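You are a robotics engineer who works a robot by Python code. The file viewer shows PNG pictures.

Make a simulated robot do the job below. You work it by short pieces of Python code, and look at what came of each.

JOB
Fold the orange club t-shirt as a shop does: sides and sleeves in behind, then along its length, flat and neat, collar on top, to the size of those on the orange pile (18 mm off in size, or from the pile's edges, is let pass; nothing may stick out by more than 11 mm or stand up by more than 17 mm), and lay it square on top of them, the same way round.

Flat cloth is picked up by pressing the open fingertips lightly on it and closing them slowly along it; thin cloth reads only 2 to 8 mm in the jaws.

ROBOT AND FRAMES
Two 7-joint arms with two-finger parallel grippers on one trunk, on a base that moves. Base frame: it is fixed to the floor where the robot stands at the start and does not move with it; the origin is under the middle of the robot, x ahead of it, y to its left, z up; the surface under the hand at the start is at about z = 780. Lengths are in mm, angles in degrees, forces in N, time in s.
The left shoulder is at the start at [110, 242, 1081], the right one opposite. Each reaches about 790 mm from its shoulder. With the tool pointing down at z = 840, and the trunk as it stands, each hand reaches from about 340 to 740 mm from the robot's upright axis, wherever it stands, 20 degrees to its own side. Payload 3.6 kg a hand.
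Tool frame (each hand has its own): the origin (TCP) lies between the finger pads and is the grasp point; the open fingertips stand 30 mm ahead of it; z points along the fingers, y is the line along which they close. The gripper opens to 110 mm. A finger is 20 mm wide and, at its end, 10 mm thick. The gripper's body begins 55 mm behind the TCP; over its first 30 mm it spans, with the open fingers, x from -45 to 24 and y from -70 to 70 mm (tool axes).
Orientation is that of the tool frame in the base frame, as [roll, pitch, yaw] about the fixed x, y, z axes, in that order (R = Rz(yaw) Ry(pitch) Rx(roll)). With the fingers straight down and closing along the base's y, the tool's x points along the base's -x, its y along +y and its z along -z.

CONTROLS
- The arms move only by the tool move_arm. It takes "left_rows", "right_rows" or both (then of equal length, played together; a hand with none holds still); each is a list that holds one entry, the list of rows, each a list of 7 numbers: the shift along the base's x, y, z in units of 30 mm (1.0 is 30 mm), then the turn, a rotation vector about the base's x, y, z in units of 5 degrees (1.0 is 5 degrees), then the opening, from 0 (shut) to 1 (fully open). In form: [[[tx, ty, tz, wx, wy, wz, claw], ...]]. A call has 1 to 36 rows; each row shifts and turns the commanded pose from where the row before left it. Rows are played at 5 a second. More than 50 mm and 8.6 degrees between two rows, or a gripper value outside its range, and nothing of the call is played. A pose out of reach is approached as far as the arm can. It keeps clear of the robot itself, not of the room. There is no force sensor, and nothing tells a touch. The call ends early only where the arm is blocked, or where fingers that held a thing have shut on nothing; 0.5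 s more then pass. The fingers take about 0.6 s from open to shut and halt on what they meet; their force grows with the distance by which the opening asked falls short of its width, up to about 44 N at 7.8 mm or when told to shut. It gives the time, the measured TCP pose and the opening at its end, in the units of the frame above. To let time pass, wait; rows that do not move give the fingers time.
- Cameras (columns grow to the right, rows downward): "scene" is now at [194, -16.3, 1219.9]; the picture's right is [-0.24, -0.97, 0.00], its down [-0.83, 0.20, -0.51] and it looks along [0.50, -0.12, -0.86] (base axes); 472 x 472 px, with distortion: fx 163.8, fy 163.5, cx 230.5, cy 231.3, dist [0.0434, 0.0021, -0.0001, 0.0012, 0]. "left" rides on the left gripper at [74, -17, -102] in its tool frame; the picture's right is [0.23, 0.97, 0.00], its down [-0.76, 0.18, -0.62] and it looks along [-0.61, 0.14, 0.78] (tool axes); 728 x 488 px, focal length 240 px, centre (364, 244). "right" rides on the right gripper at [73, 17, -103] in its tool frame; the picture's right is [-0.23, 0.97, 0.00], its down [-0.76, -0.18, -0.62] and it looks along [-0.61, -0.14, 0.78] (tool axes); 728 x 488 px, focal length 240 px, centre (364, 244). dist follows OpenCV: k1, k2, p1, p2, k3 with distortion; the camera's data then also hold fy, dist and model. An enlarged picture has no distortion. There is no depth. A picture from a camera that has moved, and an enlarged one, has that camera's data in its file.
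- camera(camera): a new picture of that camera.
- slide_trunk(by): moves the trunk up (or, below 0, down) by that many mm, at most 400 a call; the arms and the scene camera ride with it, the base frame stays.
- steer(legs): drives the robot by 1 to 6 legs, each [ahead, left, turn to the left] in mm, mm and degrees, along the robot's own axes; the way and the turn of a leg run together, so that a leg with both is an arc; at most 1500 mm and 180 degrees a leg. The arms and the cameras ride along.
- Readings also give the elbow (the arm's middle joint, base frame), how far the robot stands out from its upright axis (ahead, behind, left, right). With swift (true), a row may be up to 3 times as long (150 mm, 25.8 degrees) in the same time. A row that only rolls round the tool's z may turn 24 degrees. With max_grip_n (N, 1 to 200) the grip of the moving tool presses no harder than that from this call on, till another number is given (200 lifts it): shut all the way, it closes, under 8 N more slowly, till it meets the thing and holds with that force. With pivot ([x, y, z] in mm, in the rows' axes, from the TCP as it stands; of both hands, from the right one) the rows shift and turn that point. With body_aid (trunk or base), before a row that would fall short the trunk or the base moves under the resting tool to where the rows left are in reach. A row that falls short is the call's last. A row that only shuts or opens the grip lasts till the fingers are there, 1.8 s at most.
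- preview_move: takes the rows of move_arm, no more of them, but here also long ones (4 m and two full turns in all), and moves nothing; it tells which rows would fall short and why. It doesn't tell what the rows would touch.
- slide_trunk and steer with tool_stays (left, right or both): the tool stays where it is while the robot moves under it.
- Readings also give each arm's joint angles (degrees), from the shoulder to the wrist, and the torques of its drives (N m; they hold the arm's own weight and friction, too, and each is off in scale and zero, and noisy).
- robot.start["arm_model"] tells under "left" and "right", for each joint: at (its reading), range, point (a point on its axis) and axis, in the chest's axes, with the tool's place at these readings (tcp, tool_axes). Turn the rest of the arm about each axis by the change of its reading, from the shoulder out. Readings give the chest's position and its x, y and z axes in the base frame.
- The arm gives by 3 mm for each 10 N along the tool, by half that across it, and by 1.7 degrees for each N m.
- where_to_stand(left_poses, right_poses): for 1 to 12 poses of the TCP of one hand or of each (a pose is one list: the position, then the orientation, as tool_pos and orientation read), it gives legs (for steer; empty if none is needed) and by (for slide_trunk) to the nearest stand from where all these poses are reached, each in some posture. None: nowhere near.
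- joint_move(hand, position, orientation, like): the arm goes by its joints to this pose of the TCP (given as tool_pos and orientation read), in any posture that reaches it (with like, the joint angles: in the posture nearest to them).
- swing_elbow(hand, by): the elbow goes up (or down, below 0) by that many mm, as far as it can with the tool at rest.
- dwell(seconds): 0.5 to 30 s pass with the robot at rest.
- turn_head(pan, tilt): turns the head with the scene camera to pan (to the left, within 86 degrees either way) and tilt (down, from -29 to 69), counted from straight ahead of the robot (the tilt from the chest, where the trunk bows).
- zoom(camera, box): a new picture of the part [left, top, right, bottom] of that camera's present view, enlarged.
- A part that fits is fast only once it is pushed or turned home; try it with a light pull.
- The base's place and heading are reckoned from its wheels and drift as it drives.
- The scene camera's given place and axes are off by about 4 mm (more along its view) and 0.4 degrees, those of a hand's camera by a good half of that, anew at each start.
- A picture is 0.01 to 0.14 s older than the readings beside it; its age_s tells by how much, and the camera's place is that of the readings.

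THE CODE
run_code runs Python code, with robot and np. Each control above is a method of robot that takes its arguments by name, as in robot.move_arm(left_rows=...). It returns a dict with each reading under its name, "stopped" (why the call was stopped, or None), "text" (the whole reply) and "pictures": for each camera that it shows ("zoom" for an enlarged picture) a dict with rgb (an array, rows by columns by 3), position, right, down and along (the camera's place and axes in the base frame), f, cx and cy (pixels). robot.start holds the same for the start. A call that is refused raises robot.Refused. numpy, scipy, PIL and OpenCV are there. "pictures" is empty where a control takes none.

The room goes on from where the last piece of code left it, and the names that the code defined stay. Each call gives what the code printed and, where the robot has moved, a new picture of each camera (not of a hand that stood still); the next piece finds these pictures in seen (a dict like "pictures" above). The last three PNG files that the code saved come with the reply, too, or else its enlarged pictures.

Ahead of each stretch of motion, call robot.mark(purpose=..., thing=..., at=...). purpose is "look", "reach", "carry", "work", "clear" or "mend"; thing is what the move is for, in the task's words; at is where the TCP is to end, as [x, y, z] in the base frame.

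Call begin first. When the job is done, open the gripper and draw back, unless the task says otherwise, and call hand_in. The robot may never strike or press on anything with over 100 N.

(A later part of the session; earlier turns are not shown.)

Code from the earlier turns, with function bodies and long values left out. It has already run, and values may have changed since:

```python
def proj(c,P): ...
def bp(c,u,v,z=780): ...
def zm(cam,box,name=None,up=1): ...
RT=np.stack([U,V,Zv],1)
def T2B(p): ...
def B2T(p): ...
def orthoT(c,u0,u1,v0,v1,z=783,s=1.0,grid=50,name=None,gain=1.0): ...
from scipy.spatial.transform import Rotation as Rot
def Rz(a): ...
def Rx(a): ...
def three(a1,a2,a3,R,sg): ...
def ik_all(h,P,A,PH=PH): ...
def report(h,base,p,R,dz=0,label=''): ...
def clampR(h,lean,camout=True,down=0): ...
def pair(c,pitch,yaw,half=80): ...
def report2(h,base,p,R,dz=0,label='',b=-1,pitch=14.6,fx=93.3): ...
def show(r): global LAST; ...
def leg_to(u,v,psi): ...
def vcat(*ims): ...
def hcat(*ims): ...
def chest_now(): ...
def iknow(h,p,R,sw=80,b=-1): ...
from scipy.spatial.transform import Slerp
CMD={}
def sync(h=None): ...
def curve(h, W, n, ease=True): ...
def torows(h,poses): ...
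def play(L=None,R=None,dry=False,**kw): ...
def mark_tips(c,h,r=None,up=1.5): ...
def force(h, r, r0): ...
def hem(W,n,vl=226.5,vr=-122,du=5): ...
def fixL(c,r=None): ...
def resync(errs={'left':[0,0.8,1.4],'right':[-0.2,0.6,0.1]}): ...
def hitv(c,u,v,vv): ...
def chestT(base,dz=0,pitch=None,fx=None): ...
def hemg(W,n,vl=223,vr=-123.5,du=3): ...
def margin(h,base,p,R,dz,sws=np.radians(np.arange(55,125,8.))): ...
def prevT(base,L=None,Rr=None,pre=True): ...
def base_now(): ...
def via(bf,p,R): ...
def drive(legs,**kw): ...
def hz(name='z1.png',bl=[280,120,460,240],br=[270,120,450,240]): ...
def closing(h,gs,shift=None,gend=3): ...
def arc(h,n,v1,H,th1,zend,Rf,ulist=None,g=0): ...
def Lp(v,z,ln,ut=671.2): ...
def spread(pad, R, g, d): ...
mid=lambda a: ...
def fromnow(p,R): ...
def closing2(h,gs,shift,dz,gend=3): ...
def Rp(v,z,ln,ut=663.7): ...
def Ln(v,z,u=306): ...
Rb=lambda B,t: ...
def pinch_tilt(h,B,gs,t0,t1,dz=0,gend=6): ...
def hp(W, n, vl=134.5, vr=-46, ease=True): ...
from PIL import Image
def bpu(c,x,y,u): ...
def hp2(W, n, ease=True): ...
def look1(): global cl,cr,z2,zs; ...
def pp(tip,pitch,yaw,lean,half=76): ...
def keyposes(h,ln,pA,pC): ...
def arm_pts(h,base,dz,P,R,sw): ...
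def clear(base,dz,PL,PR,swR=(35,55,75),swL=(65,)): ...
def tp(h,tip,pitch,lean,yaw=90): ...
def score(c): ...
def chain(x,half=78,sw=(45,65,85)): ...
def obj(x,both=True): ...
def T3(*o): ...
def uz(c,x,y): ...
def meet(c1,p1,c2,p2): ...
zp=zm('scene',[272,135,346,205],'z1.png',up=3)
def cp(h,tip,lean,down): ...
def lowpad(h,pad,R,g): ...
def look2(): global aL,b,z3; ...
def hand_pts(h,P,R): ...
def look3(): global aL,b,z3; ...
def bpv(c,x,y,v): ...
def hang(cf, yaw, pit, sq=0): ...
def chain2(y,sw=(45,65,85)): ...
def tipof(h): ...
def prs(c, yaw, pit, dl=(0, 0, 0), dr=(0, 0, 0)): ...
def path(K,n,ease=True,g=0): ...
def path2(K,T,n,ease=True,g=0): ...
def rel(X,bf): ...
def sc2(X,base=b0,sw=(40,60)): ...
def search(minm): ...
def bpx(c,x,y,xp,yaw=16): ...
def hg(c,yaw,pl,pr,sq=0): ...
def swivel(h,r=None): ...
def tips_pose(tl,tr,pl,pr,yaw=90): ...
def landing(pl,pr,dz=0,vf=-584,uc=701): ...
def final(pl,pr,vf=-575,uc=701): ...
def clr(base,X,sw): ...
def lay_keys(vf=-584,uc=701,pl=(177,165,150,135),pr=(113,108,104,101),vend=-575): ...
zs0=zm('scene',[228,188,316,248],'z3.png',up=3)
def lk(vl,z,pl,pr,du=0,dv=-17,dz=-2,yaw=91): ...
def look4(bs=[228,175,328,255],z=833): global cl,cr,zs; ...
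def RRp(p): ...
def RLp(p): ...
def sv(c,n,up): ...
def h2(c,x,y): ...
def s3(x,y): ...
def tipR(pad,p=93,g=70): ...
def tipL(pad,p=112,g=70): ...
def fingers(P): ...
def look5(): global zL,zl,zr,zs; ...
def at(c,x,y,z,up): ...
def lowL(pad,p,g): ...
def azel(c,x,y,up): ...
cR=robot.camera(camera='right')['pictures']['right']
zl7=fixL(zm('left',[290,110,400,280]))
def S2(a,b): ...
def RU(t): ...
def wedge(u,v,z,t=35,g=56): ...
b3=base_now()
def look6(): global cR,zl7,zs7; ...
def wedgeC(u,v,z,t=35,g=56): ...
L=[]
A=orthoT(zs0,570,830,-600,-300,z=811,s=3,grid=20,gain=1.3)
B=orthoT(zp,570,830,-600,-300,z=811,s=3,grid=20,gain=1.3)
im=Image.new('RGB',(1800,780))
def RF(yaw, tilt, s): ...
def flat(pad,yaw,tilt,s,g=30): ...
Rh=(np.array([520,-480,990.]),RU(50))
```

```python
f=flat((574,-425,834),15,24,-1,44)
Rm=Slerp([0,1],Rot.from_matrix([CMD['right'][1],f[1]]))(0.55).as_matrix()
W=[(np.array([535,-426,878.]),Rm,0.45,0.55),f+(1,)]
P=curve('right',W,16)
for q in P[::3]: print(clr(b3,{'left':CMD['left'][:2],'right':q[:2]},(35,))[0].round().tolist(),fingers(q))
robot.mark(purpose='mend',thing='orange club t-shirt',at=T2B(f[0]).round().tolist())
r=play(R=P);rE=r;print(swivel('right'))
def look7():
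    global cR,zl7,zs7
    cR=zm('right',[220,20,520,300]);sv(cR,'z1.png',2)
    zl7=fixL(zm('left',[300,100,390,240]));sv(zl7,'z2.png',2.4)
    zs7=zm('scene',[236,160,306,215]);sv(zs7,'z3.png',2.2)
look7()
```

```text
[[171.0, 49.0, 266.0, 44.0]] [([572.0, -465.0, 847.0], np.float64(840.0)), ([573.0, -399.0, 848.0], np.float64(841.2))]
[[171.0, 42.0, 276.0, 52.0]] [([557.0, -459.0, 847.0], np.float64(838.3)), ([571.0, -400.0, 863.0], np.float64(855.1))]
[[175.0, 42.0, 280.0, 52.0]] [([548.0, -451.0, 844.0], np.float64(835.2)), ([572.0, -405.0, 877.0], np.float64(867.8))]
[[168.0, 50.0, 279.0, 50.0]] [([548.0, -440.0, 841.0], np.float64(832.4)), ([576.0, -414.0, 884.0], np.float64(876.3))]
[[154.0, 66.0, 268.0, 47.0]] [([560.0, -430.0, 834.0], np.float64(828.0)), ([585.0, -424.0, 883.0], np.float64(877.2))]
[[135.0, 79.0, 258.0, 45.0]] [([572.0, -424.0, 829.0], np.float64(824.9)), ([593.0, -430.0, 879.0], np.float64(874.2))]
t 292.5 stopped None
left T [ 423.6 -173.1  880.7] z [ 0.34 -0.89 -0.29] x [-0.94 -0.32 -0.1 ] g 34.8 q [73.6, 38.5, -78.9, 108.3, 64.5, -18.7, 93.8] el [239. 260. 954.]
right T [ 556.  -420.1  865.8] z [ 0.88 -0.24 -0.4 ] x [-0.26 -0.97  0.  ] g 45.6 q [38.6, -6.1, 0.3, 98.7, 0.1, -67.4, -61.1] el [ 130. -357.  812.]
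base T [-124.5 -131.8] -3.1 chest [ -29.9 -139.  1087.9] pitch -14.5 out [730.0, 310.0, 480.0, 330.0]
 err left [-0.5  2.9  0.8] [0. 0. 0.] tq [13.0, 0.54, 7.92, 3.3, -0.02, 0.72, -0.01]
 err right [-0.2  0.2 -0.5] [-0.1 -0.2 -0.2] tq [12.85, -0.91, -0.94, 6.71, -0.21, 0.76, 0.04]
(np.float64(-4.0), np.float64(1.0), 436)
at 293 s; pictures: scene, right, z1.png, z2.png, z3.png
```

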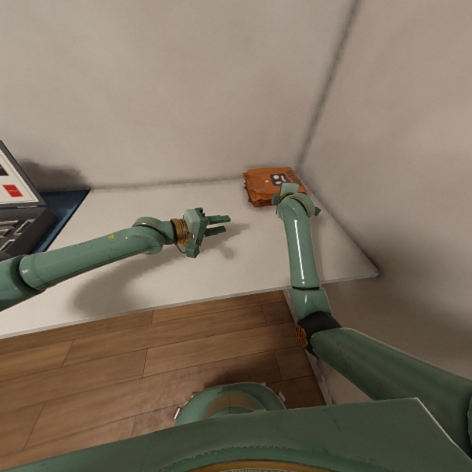

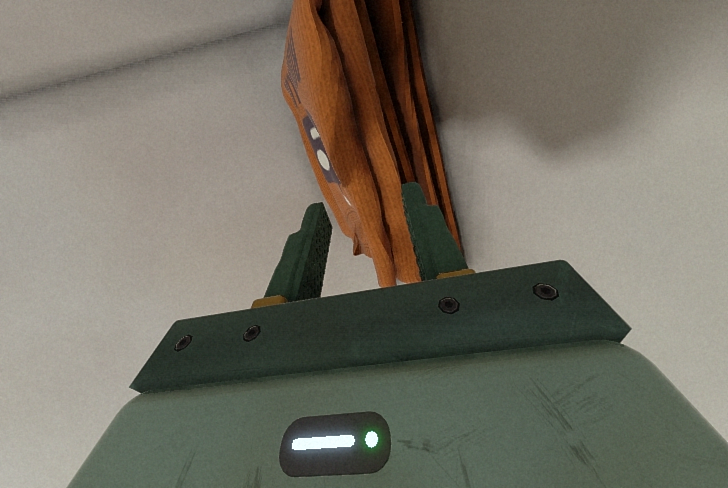

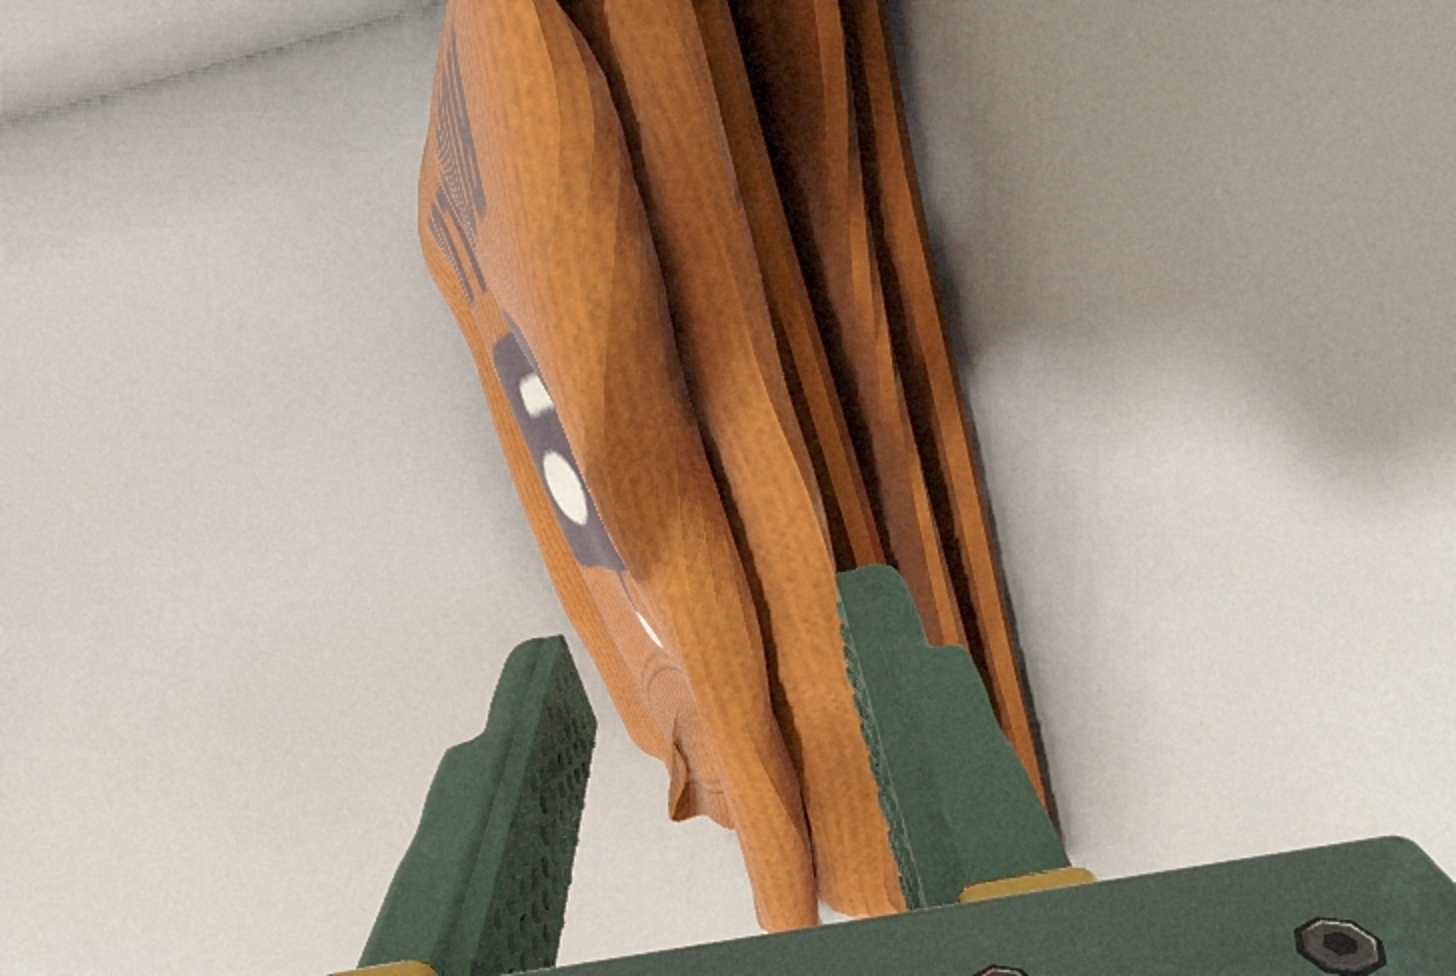

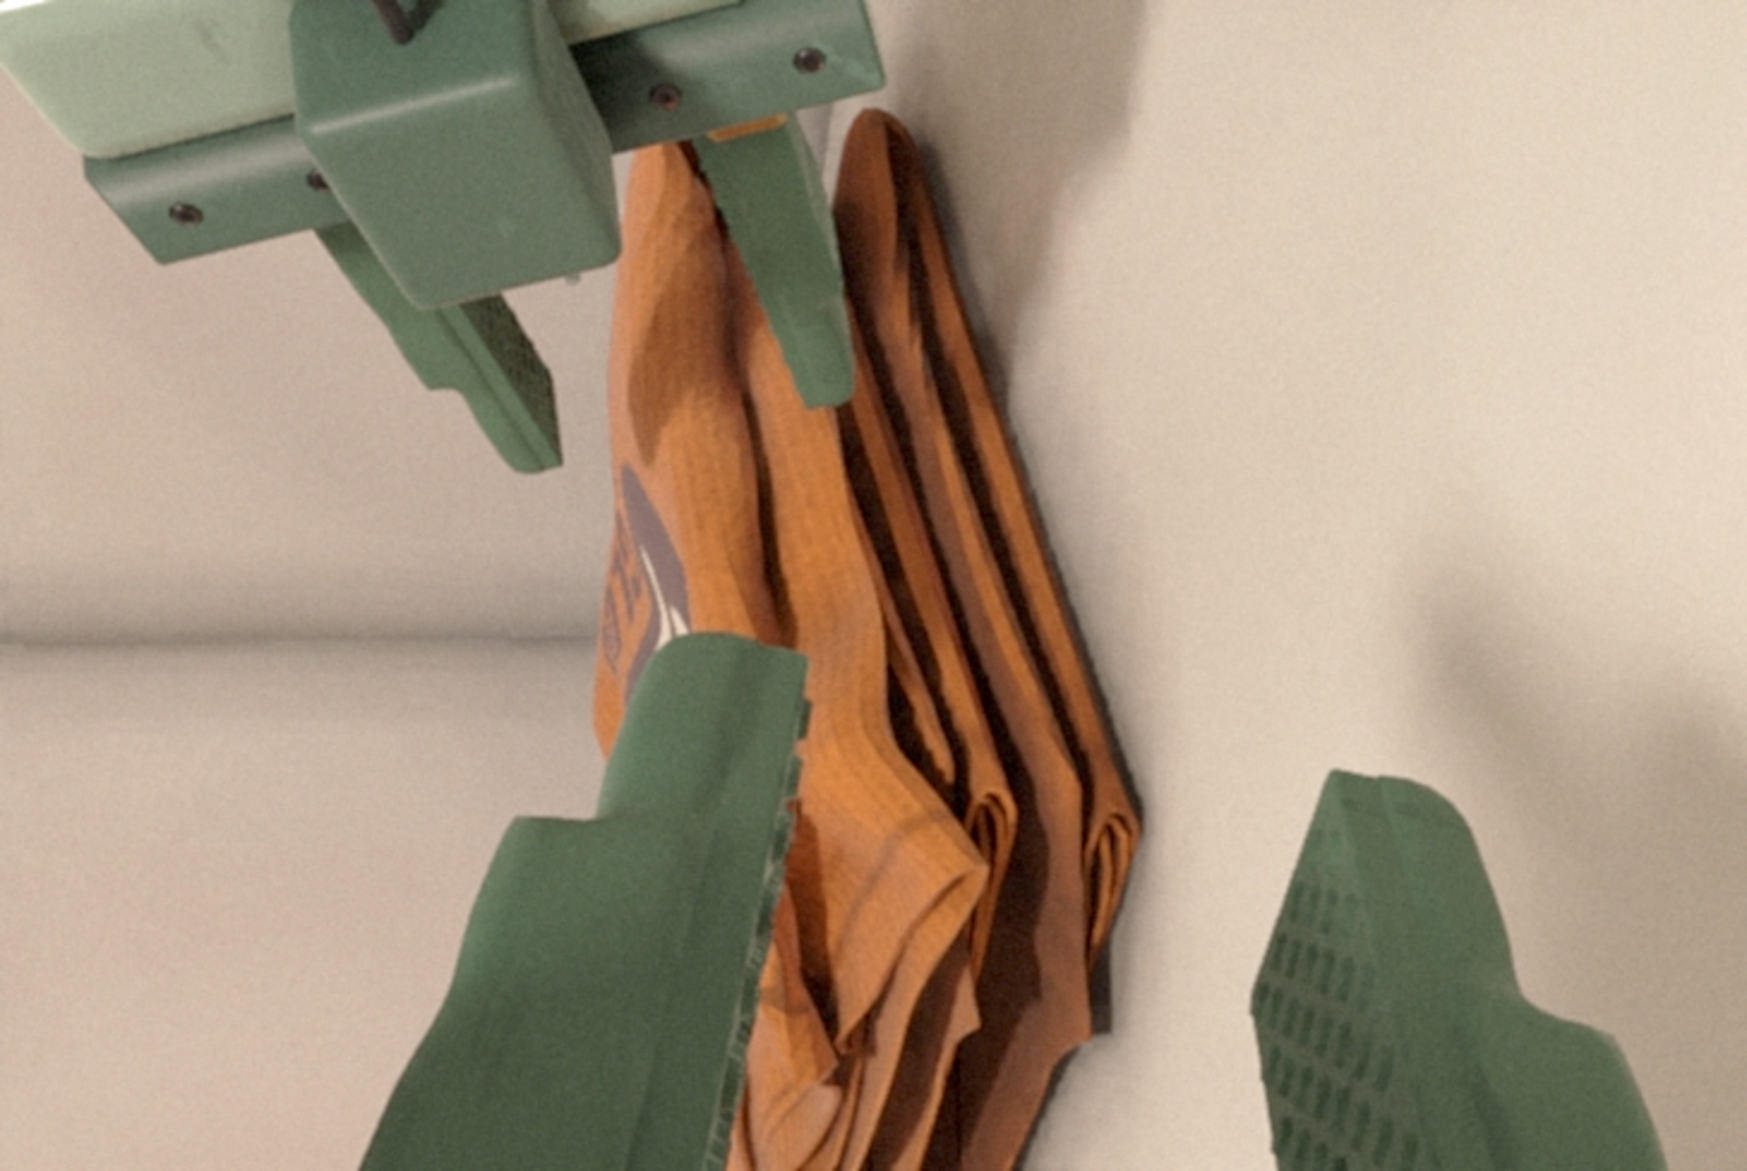

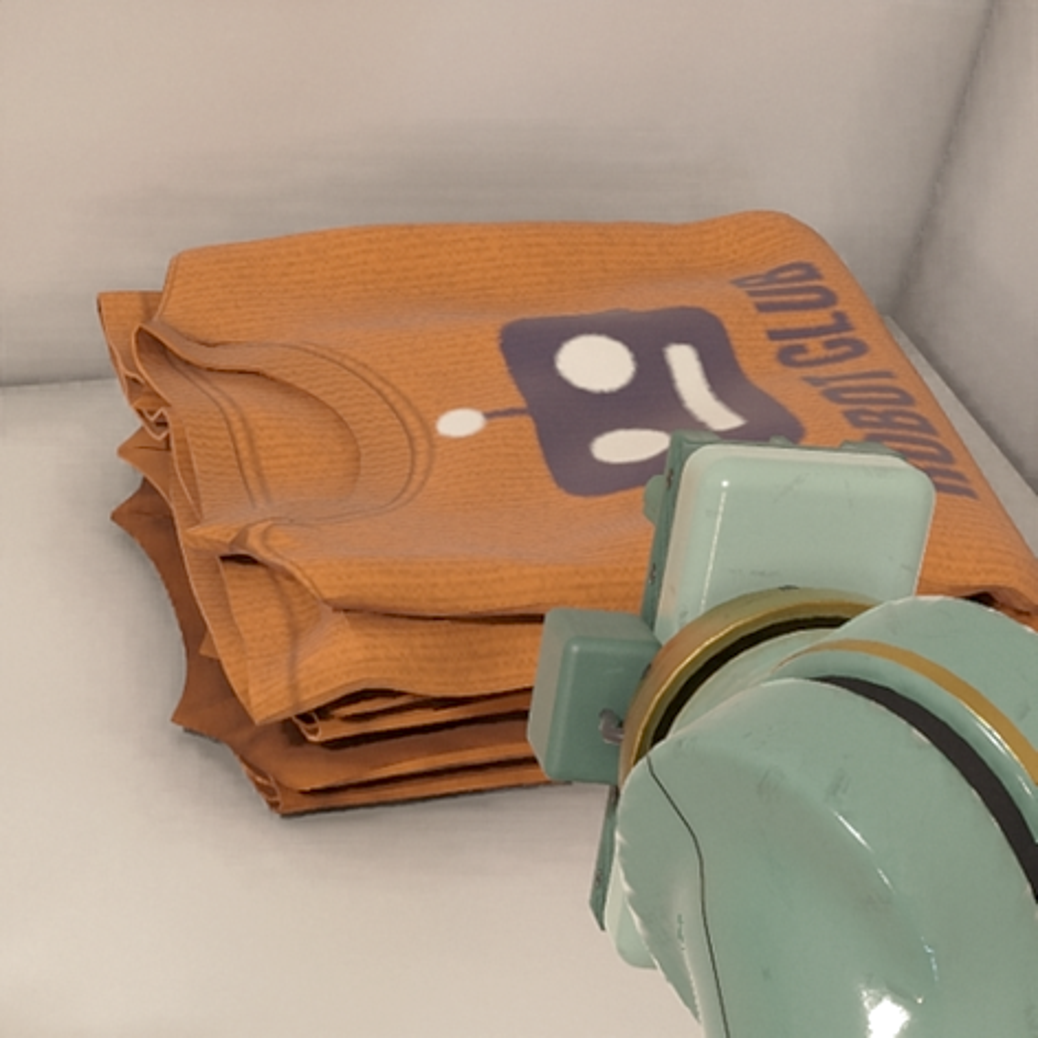

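```python
C=B2T(cR['position']);print(C)
def atu(c,x,y,up,u):
    C=B2T(c['position']);d=B2T(bp(c,x/up,y/up,700))-C;return (C+d*(u-C[0])/d[0]).round(1)
for n,p,uu in [('crease',(745,560),602),('crease2',(690,390),602),('crease3',(620,130),600),('hem low',(832,540),591),('hem low2',(765,330),591),('hem low3',(715,130),590),('top crest',(625,570),625),('top crest2',(560,420),620),('top crest3',(485,230),620),('pile tube',(880,540),604),('pile bottom',(985,500),597)]:
    print(n,atu(cR,*p,2,uu))
```

```text
[ 439.32495218 -463.74588558  890.8       ]
crease [ 602.  -435.2  833.6]
crease2 [ 602.  -468.1  833.9]
crease3 [ 600.  -508.8  832.7]
hem low [ 591.  -434.3  819.3]
hem low2 [ 591.  -472.8  821.3]
hem low3 [ 590.  -502.5  820.9]
top crest [ 625.  -439.1  852.8]
top crest2 [ 620.  -471.6  855.6]
top crest3 [ 620.  -505.6  856.2]
pile tube [ 604.  -427.9  802.5]
pile bottom [ 597.  -428.6  780.4]
at 293 s; pictures: none, as the robot has not moved
```

```python
zsB=zs7;zlB=zl7
f=flat((614,-430,834.5),15,24,-1,44)
robot.mark(purpose='mend',thing='orange club t-shirt',at=T2B(f[0]).round().tolist())
r=play(R=curve('right',[flat((590,-429,835.5),15,24,-1,44),f],9));print('F',force('right',r,rE),swivel('right'))
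look7()
```

```text
t 294.8 stopped None
left T [ 423.6 -173.2  880.8] z [ 0.34 -0.89 -0.29] x [-0.94 -0.32 -0.1 ] g 34.8 q [73.6, 38.5, -78.9, 108.2, 64.5, -18.7, 93.8] el [239. 260. 954.]
right T [ 596.3 -424.4  866.8] z [ 0.88 -0.24 -0.4 ] x [-0.26 -0.97  0.  ] g 45.6 q [45.4, -4.6, 0.1, 87.7, -1.4, -62.9, -60.0] el [ 161. -366.  831.]
base T [-124.5 -131.8] -3.1 chest [ -30.  -139.1 1087.9] pitch -14.5 out [770.0, 310.0, 480.0, 330.0]
 err left [-0.5  2.8  0.9] [0. 0. 0.] tq [12.78, 0.43, 8.02, 3.35, -0.05, 0.71, 0.0]
 err right [ 0.1  0.8 -0. ] [-0.2 -0.1 -0.1] tq [15.19, -0.23, -0.83, 6.46, -0.18, 0.75, 0.05]
F [-3.1  1.   0. ] (np.float64(-2.0), np.float64(2.0), 474)
at 295 s; pictures: scene, right, z1.png, z2.png, z3.png
```

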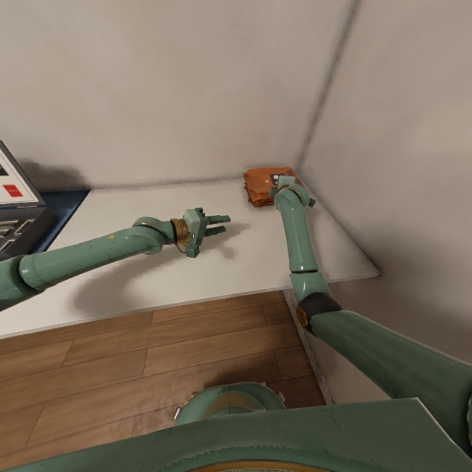

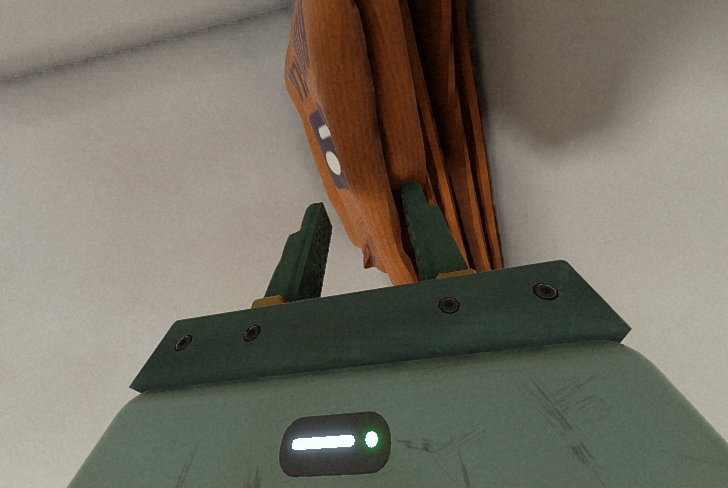

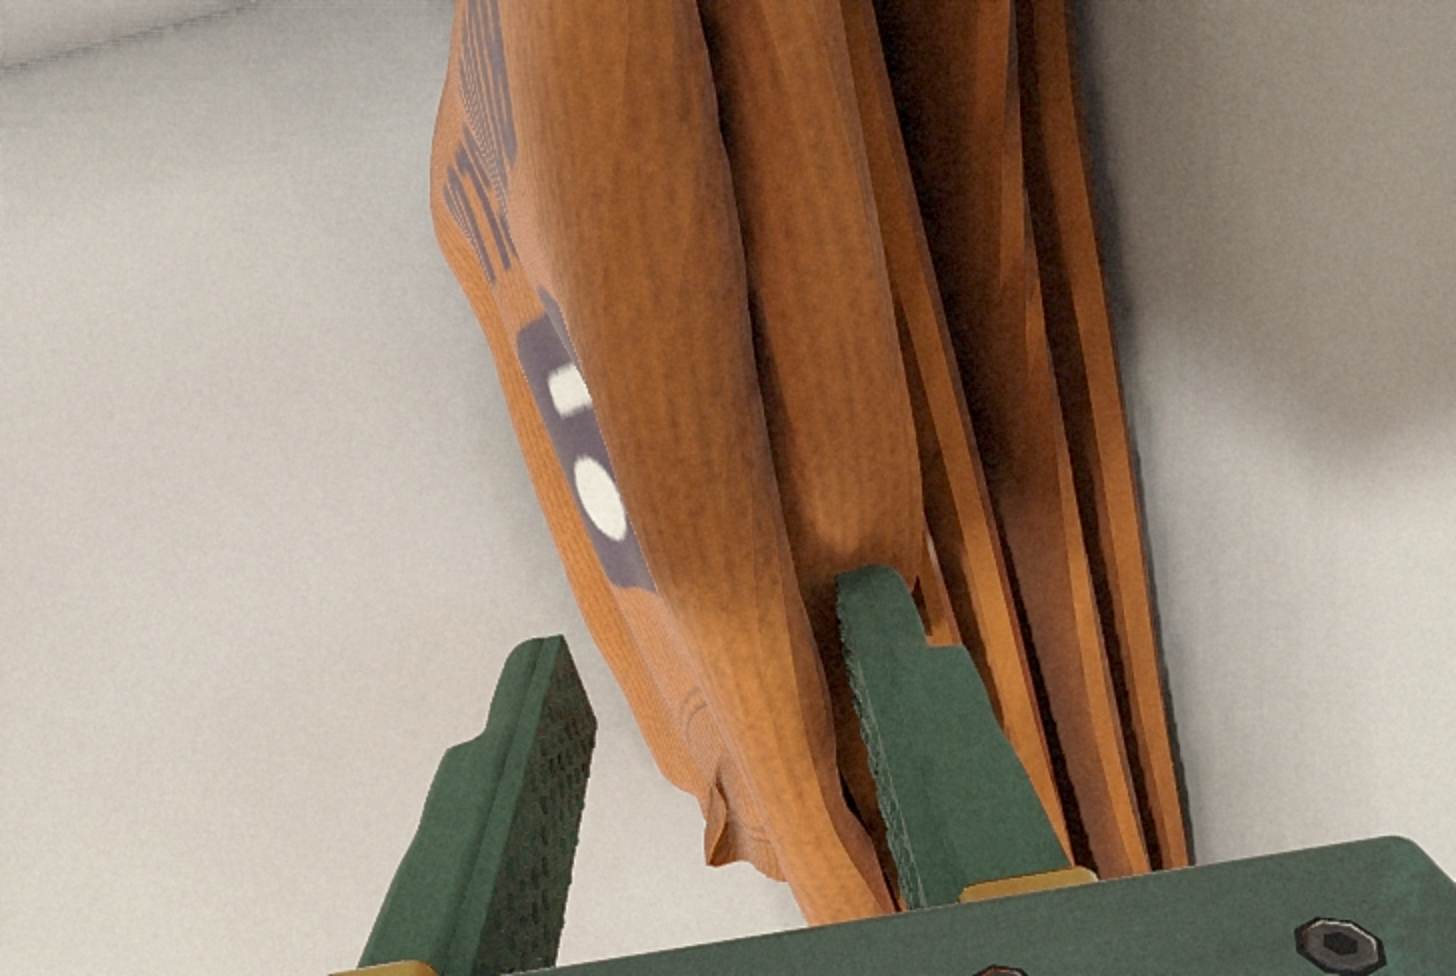

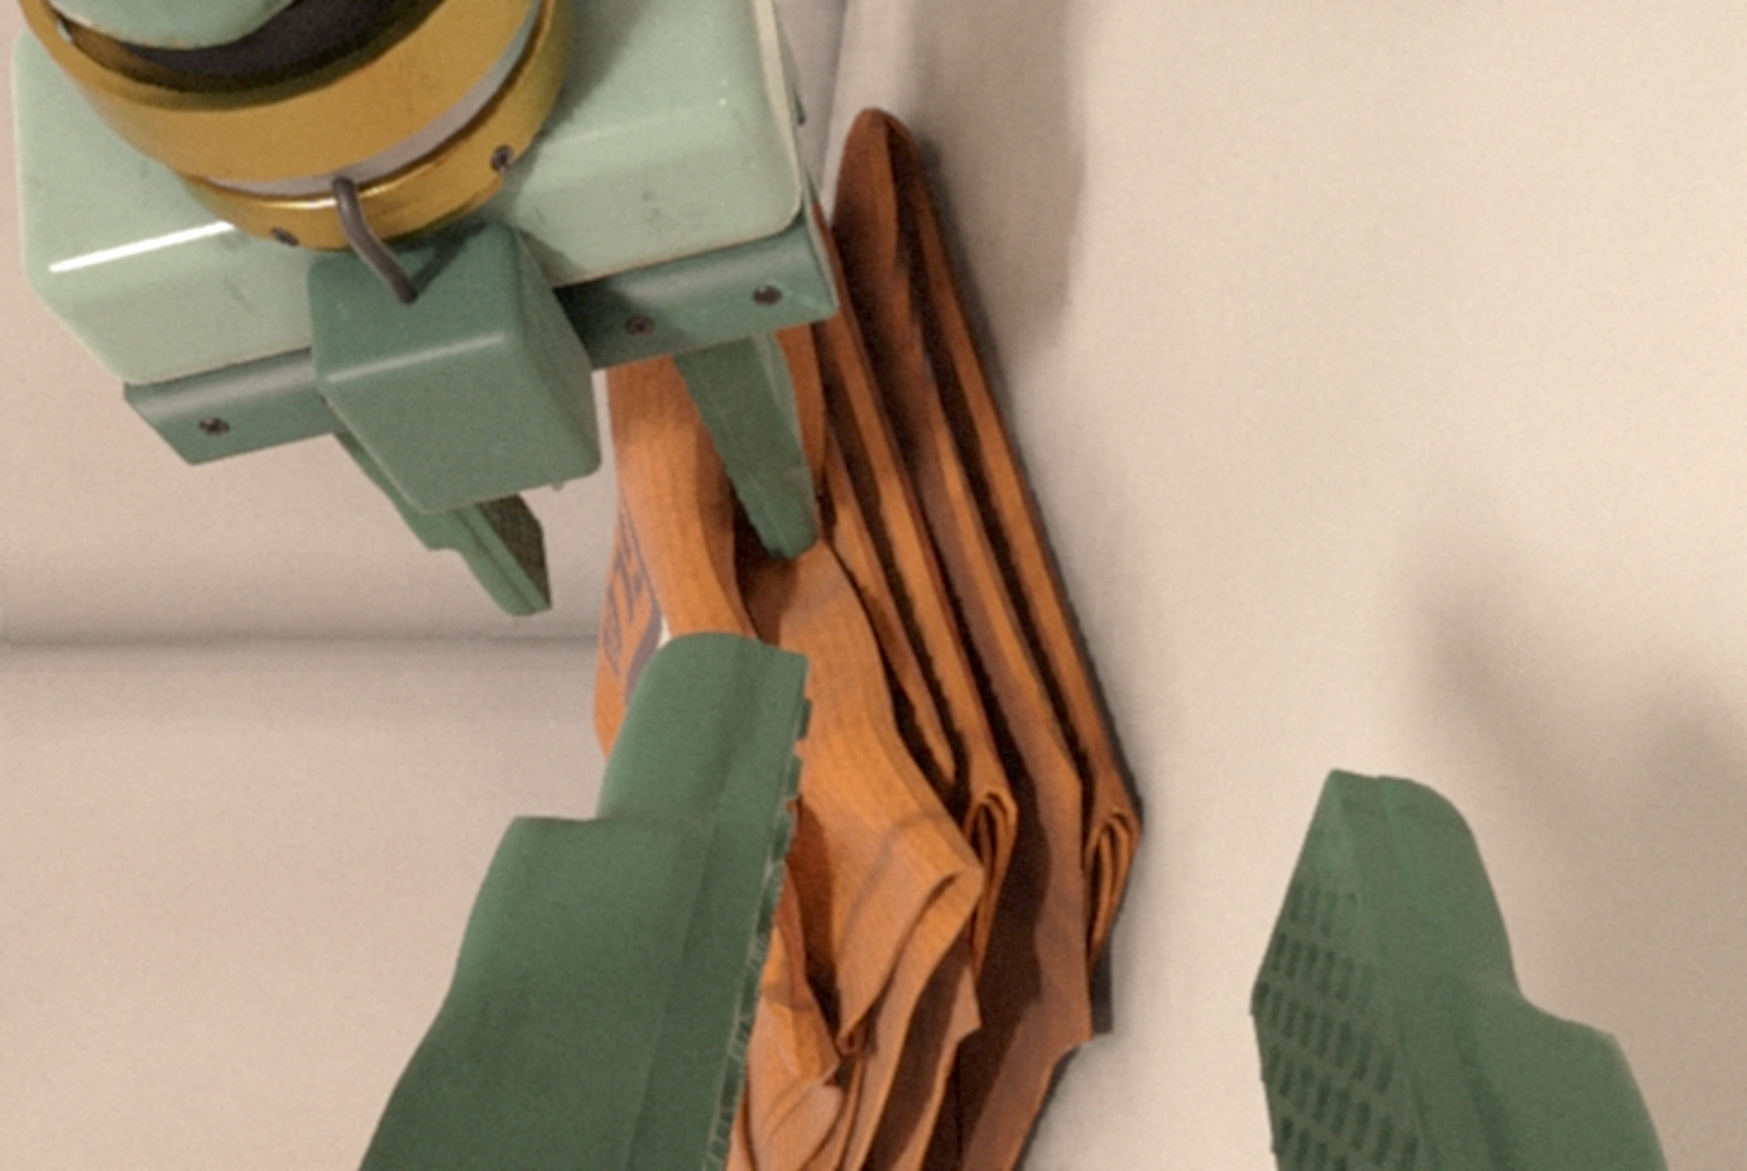

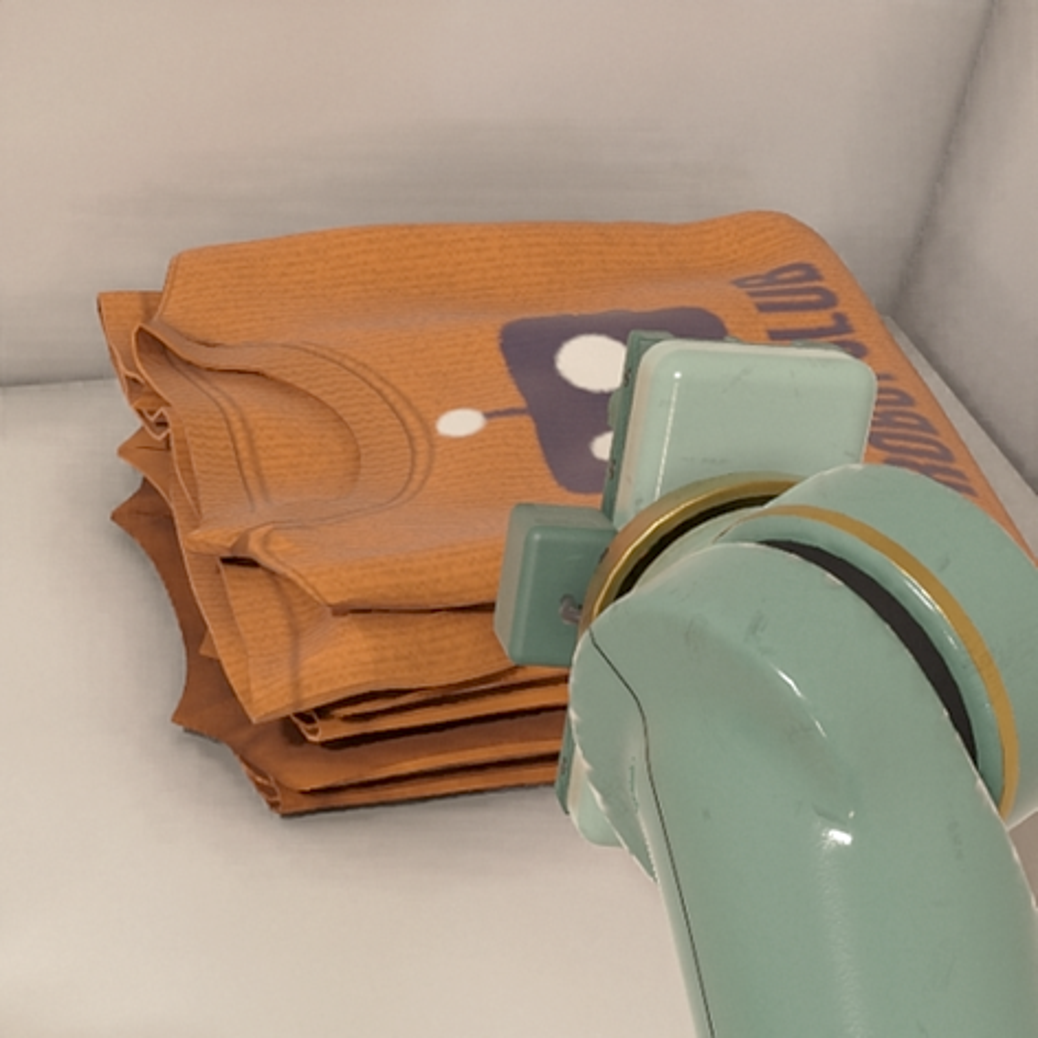

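```python
z=zm('right',[350,120,490,250]);sv(z,'z1.png',2.4)
z=fixL(zm('left',[325,145,370,205]));sv(z,'z2.png',2.4)
```

```text
at 295 s; pictures: z1.png, z2.png
```

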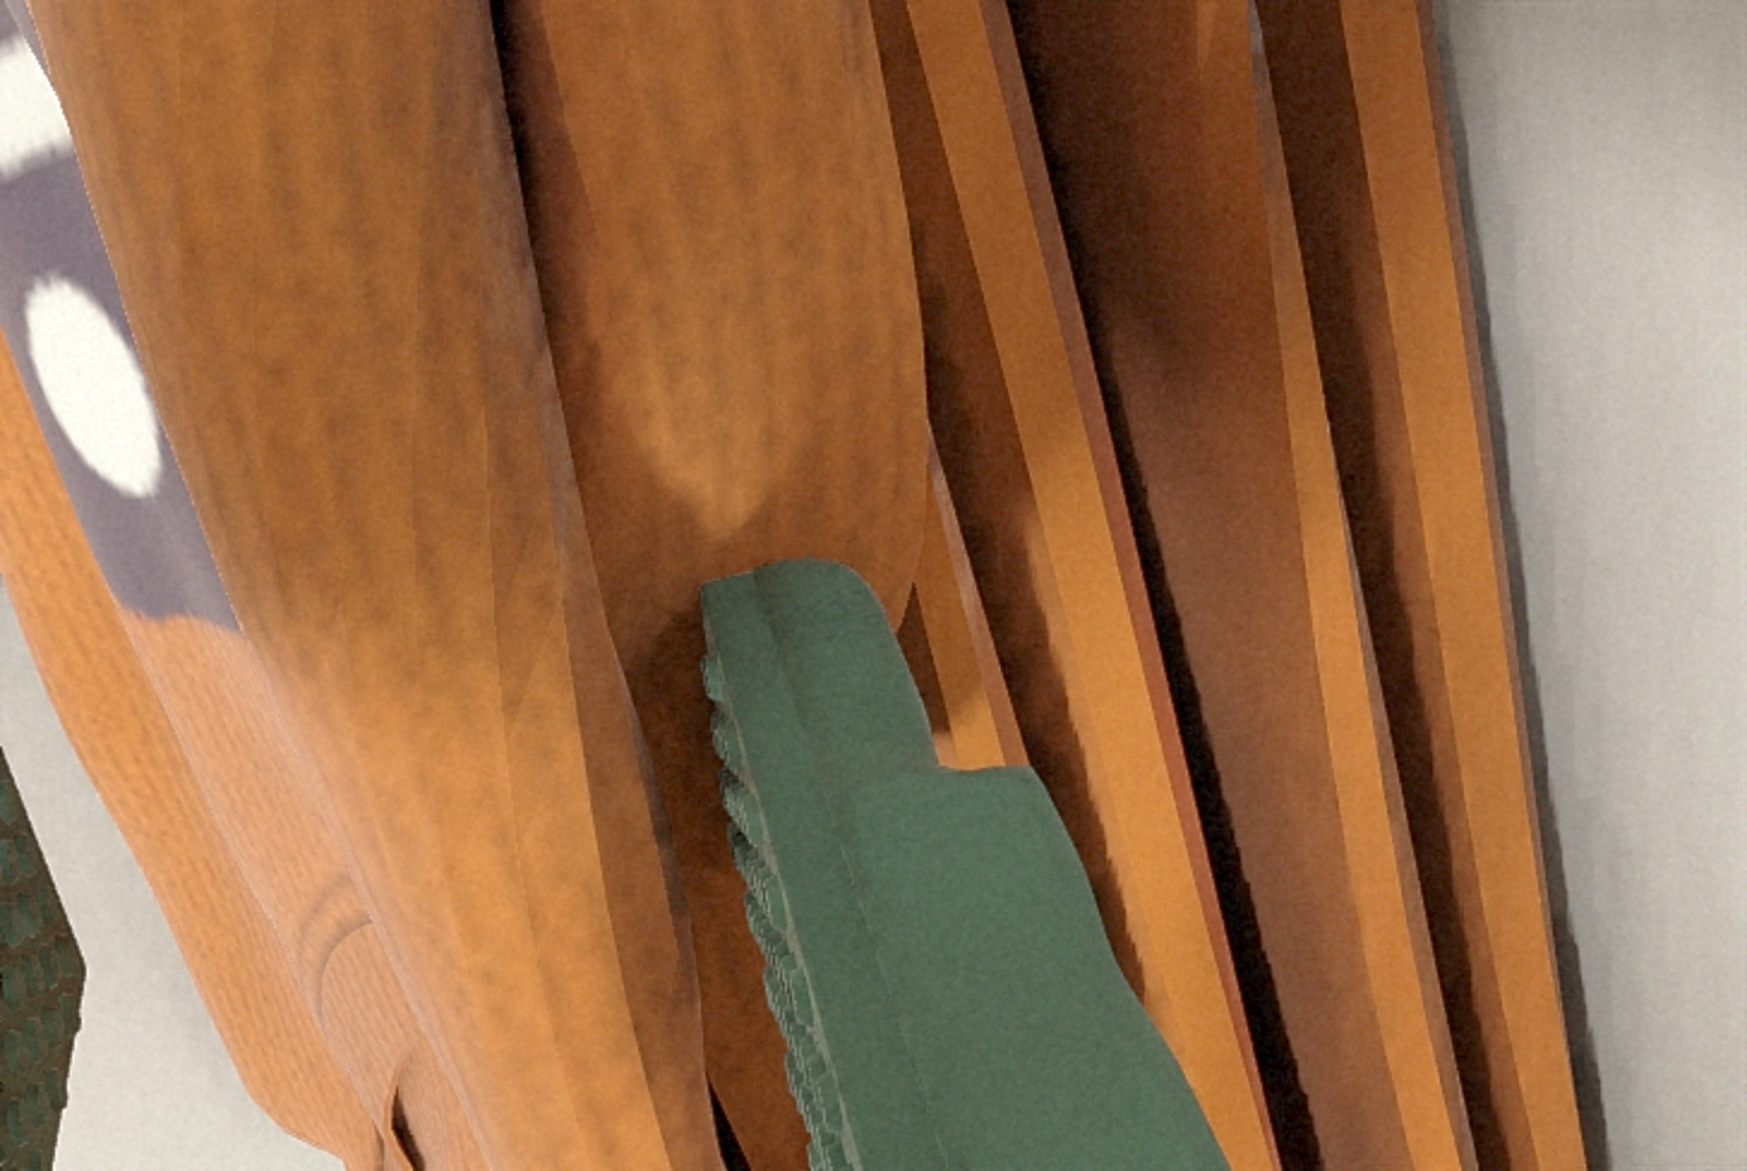

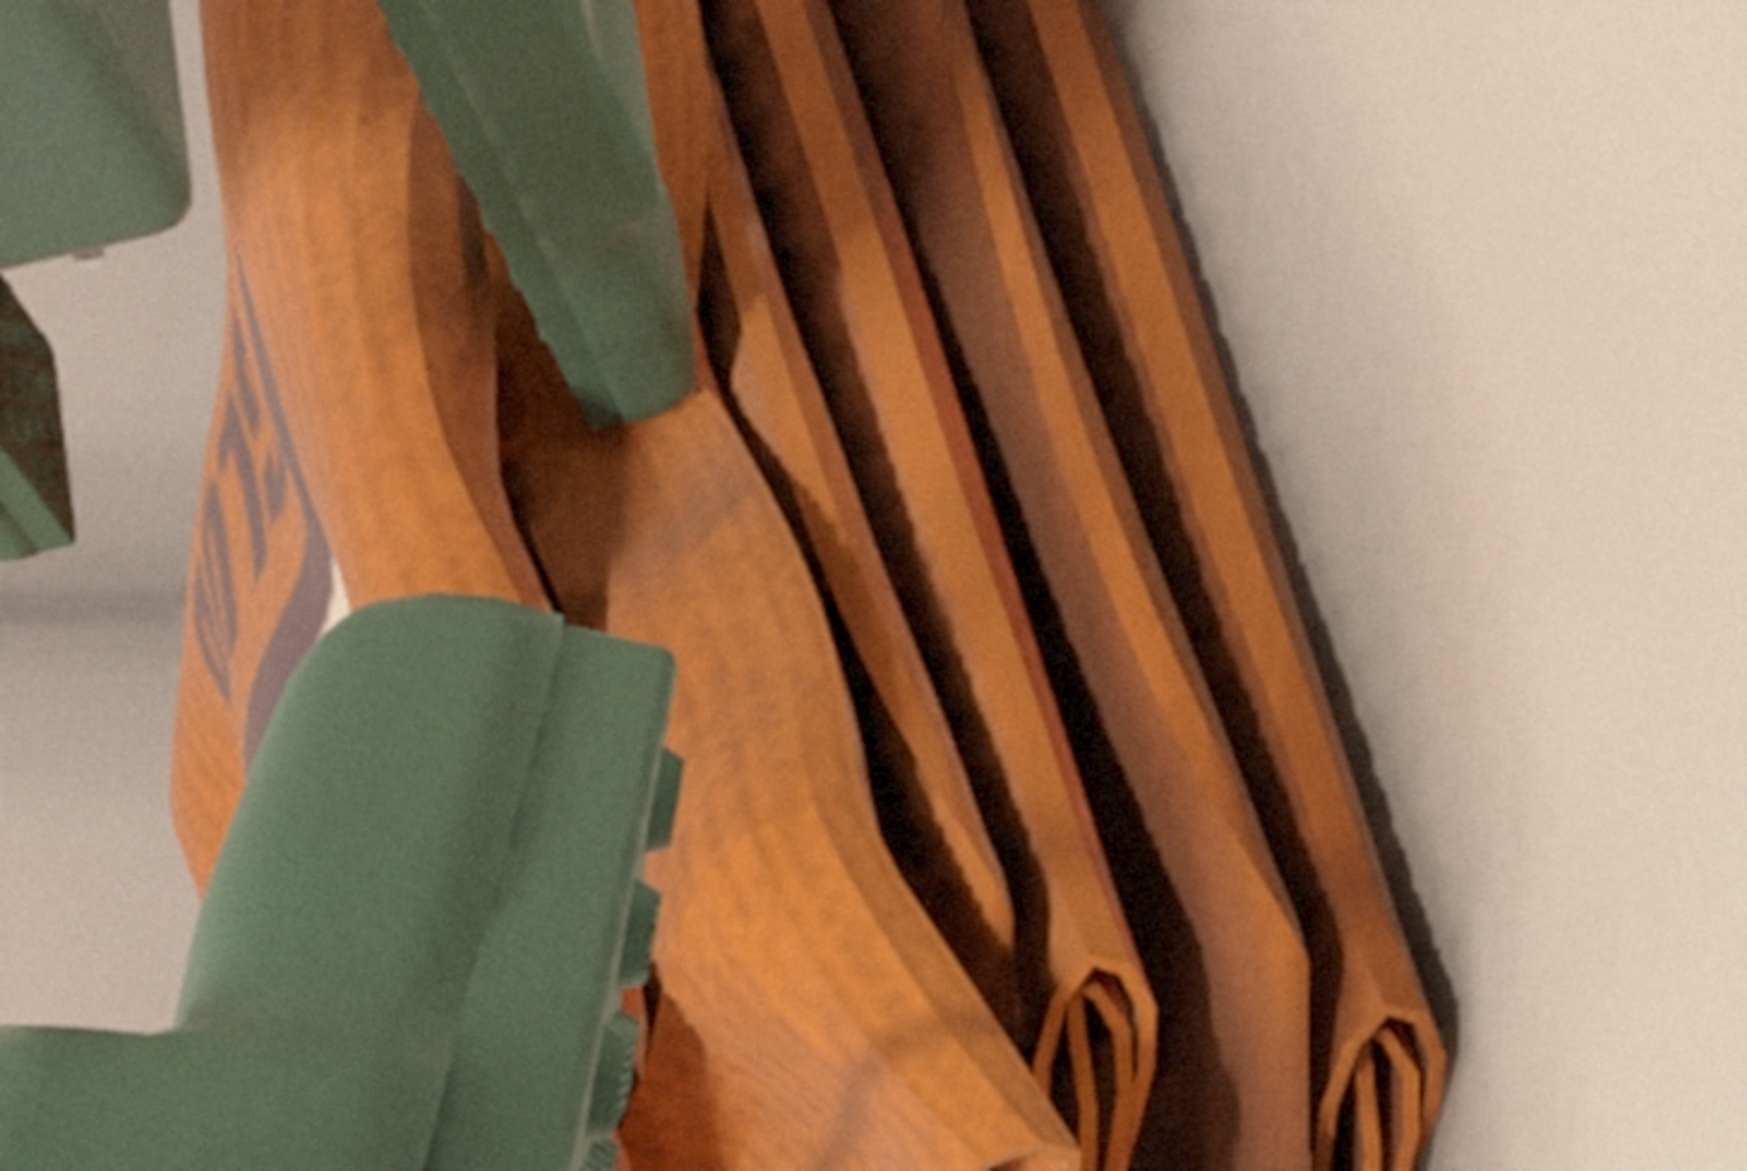

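```python
W=[flat((615,-430,840),15,24,-1,46),flat((632,-432,840),15,24,-1,50)]
robot.mark(purpose='mend',thing='orange club t-shirt',at=T2B(W[-1][0]).round().tolist())
r=play(R=curve('right',W,7));print('F',force('right',r,rE),swivel('right'));rF=r
look7()
z=zm('right',[320,100,500,270]);sv(z,'z1.png',2.2)
```

```text
t 296.7 stopped None
left T [ 423.6 -173.2  880.7] z [ 0.34 -0.89 -0.29] x [-0.94 -0.32 -0.1 ] g 34.8 q [73.6, 38.5, -78.9, 108.3, 64.5, -18.7, 93.8] el [239. 260. 954.]
right T [ 615.4 -427.2  874.9] z [ 0.88 -0.24 -0.41] x [-0.26 -0.97  0.01] g 48.5 q [49.4, -4.1, 0.1, 82.6, -1.6, -61.9, -59.7] el [ 178. -371.  845.]
base T [-124.5 -131.8] -3.1 chest [ -29.9 -139.1 1087.9] pitch -14.5 out [790.0, 310.0, 480.0, 330.0]
 err left [-0.5  2.8  0.8] [0. 0. 0.] tq [12.82, 0.36, 7.89, 3.26, -0.02, 0.75, -0.03]
 err right [ 0.1  0.4 -0.1] [-0.3 -0.  -0.1] tq [16.09, -0.52, -0.45, 7.23, -0.07, 0.62, -0.03]
F [ 0.9  0.  -1.6] (np.float64(-2.0), np.float64(1.0), 490)
at 297 s; pictures: scene, right, z2.png, z3.png, z1.png
```

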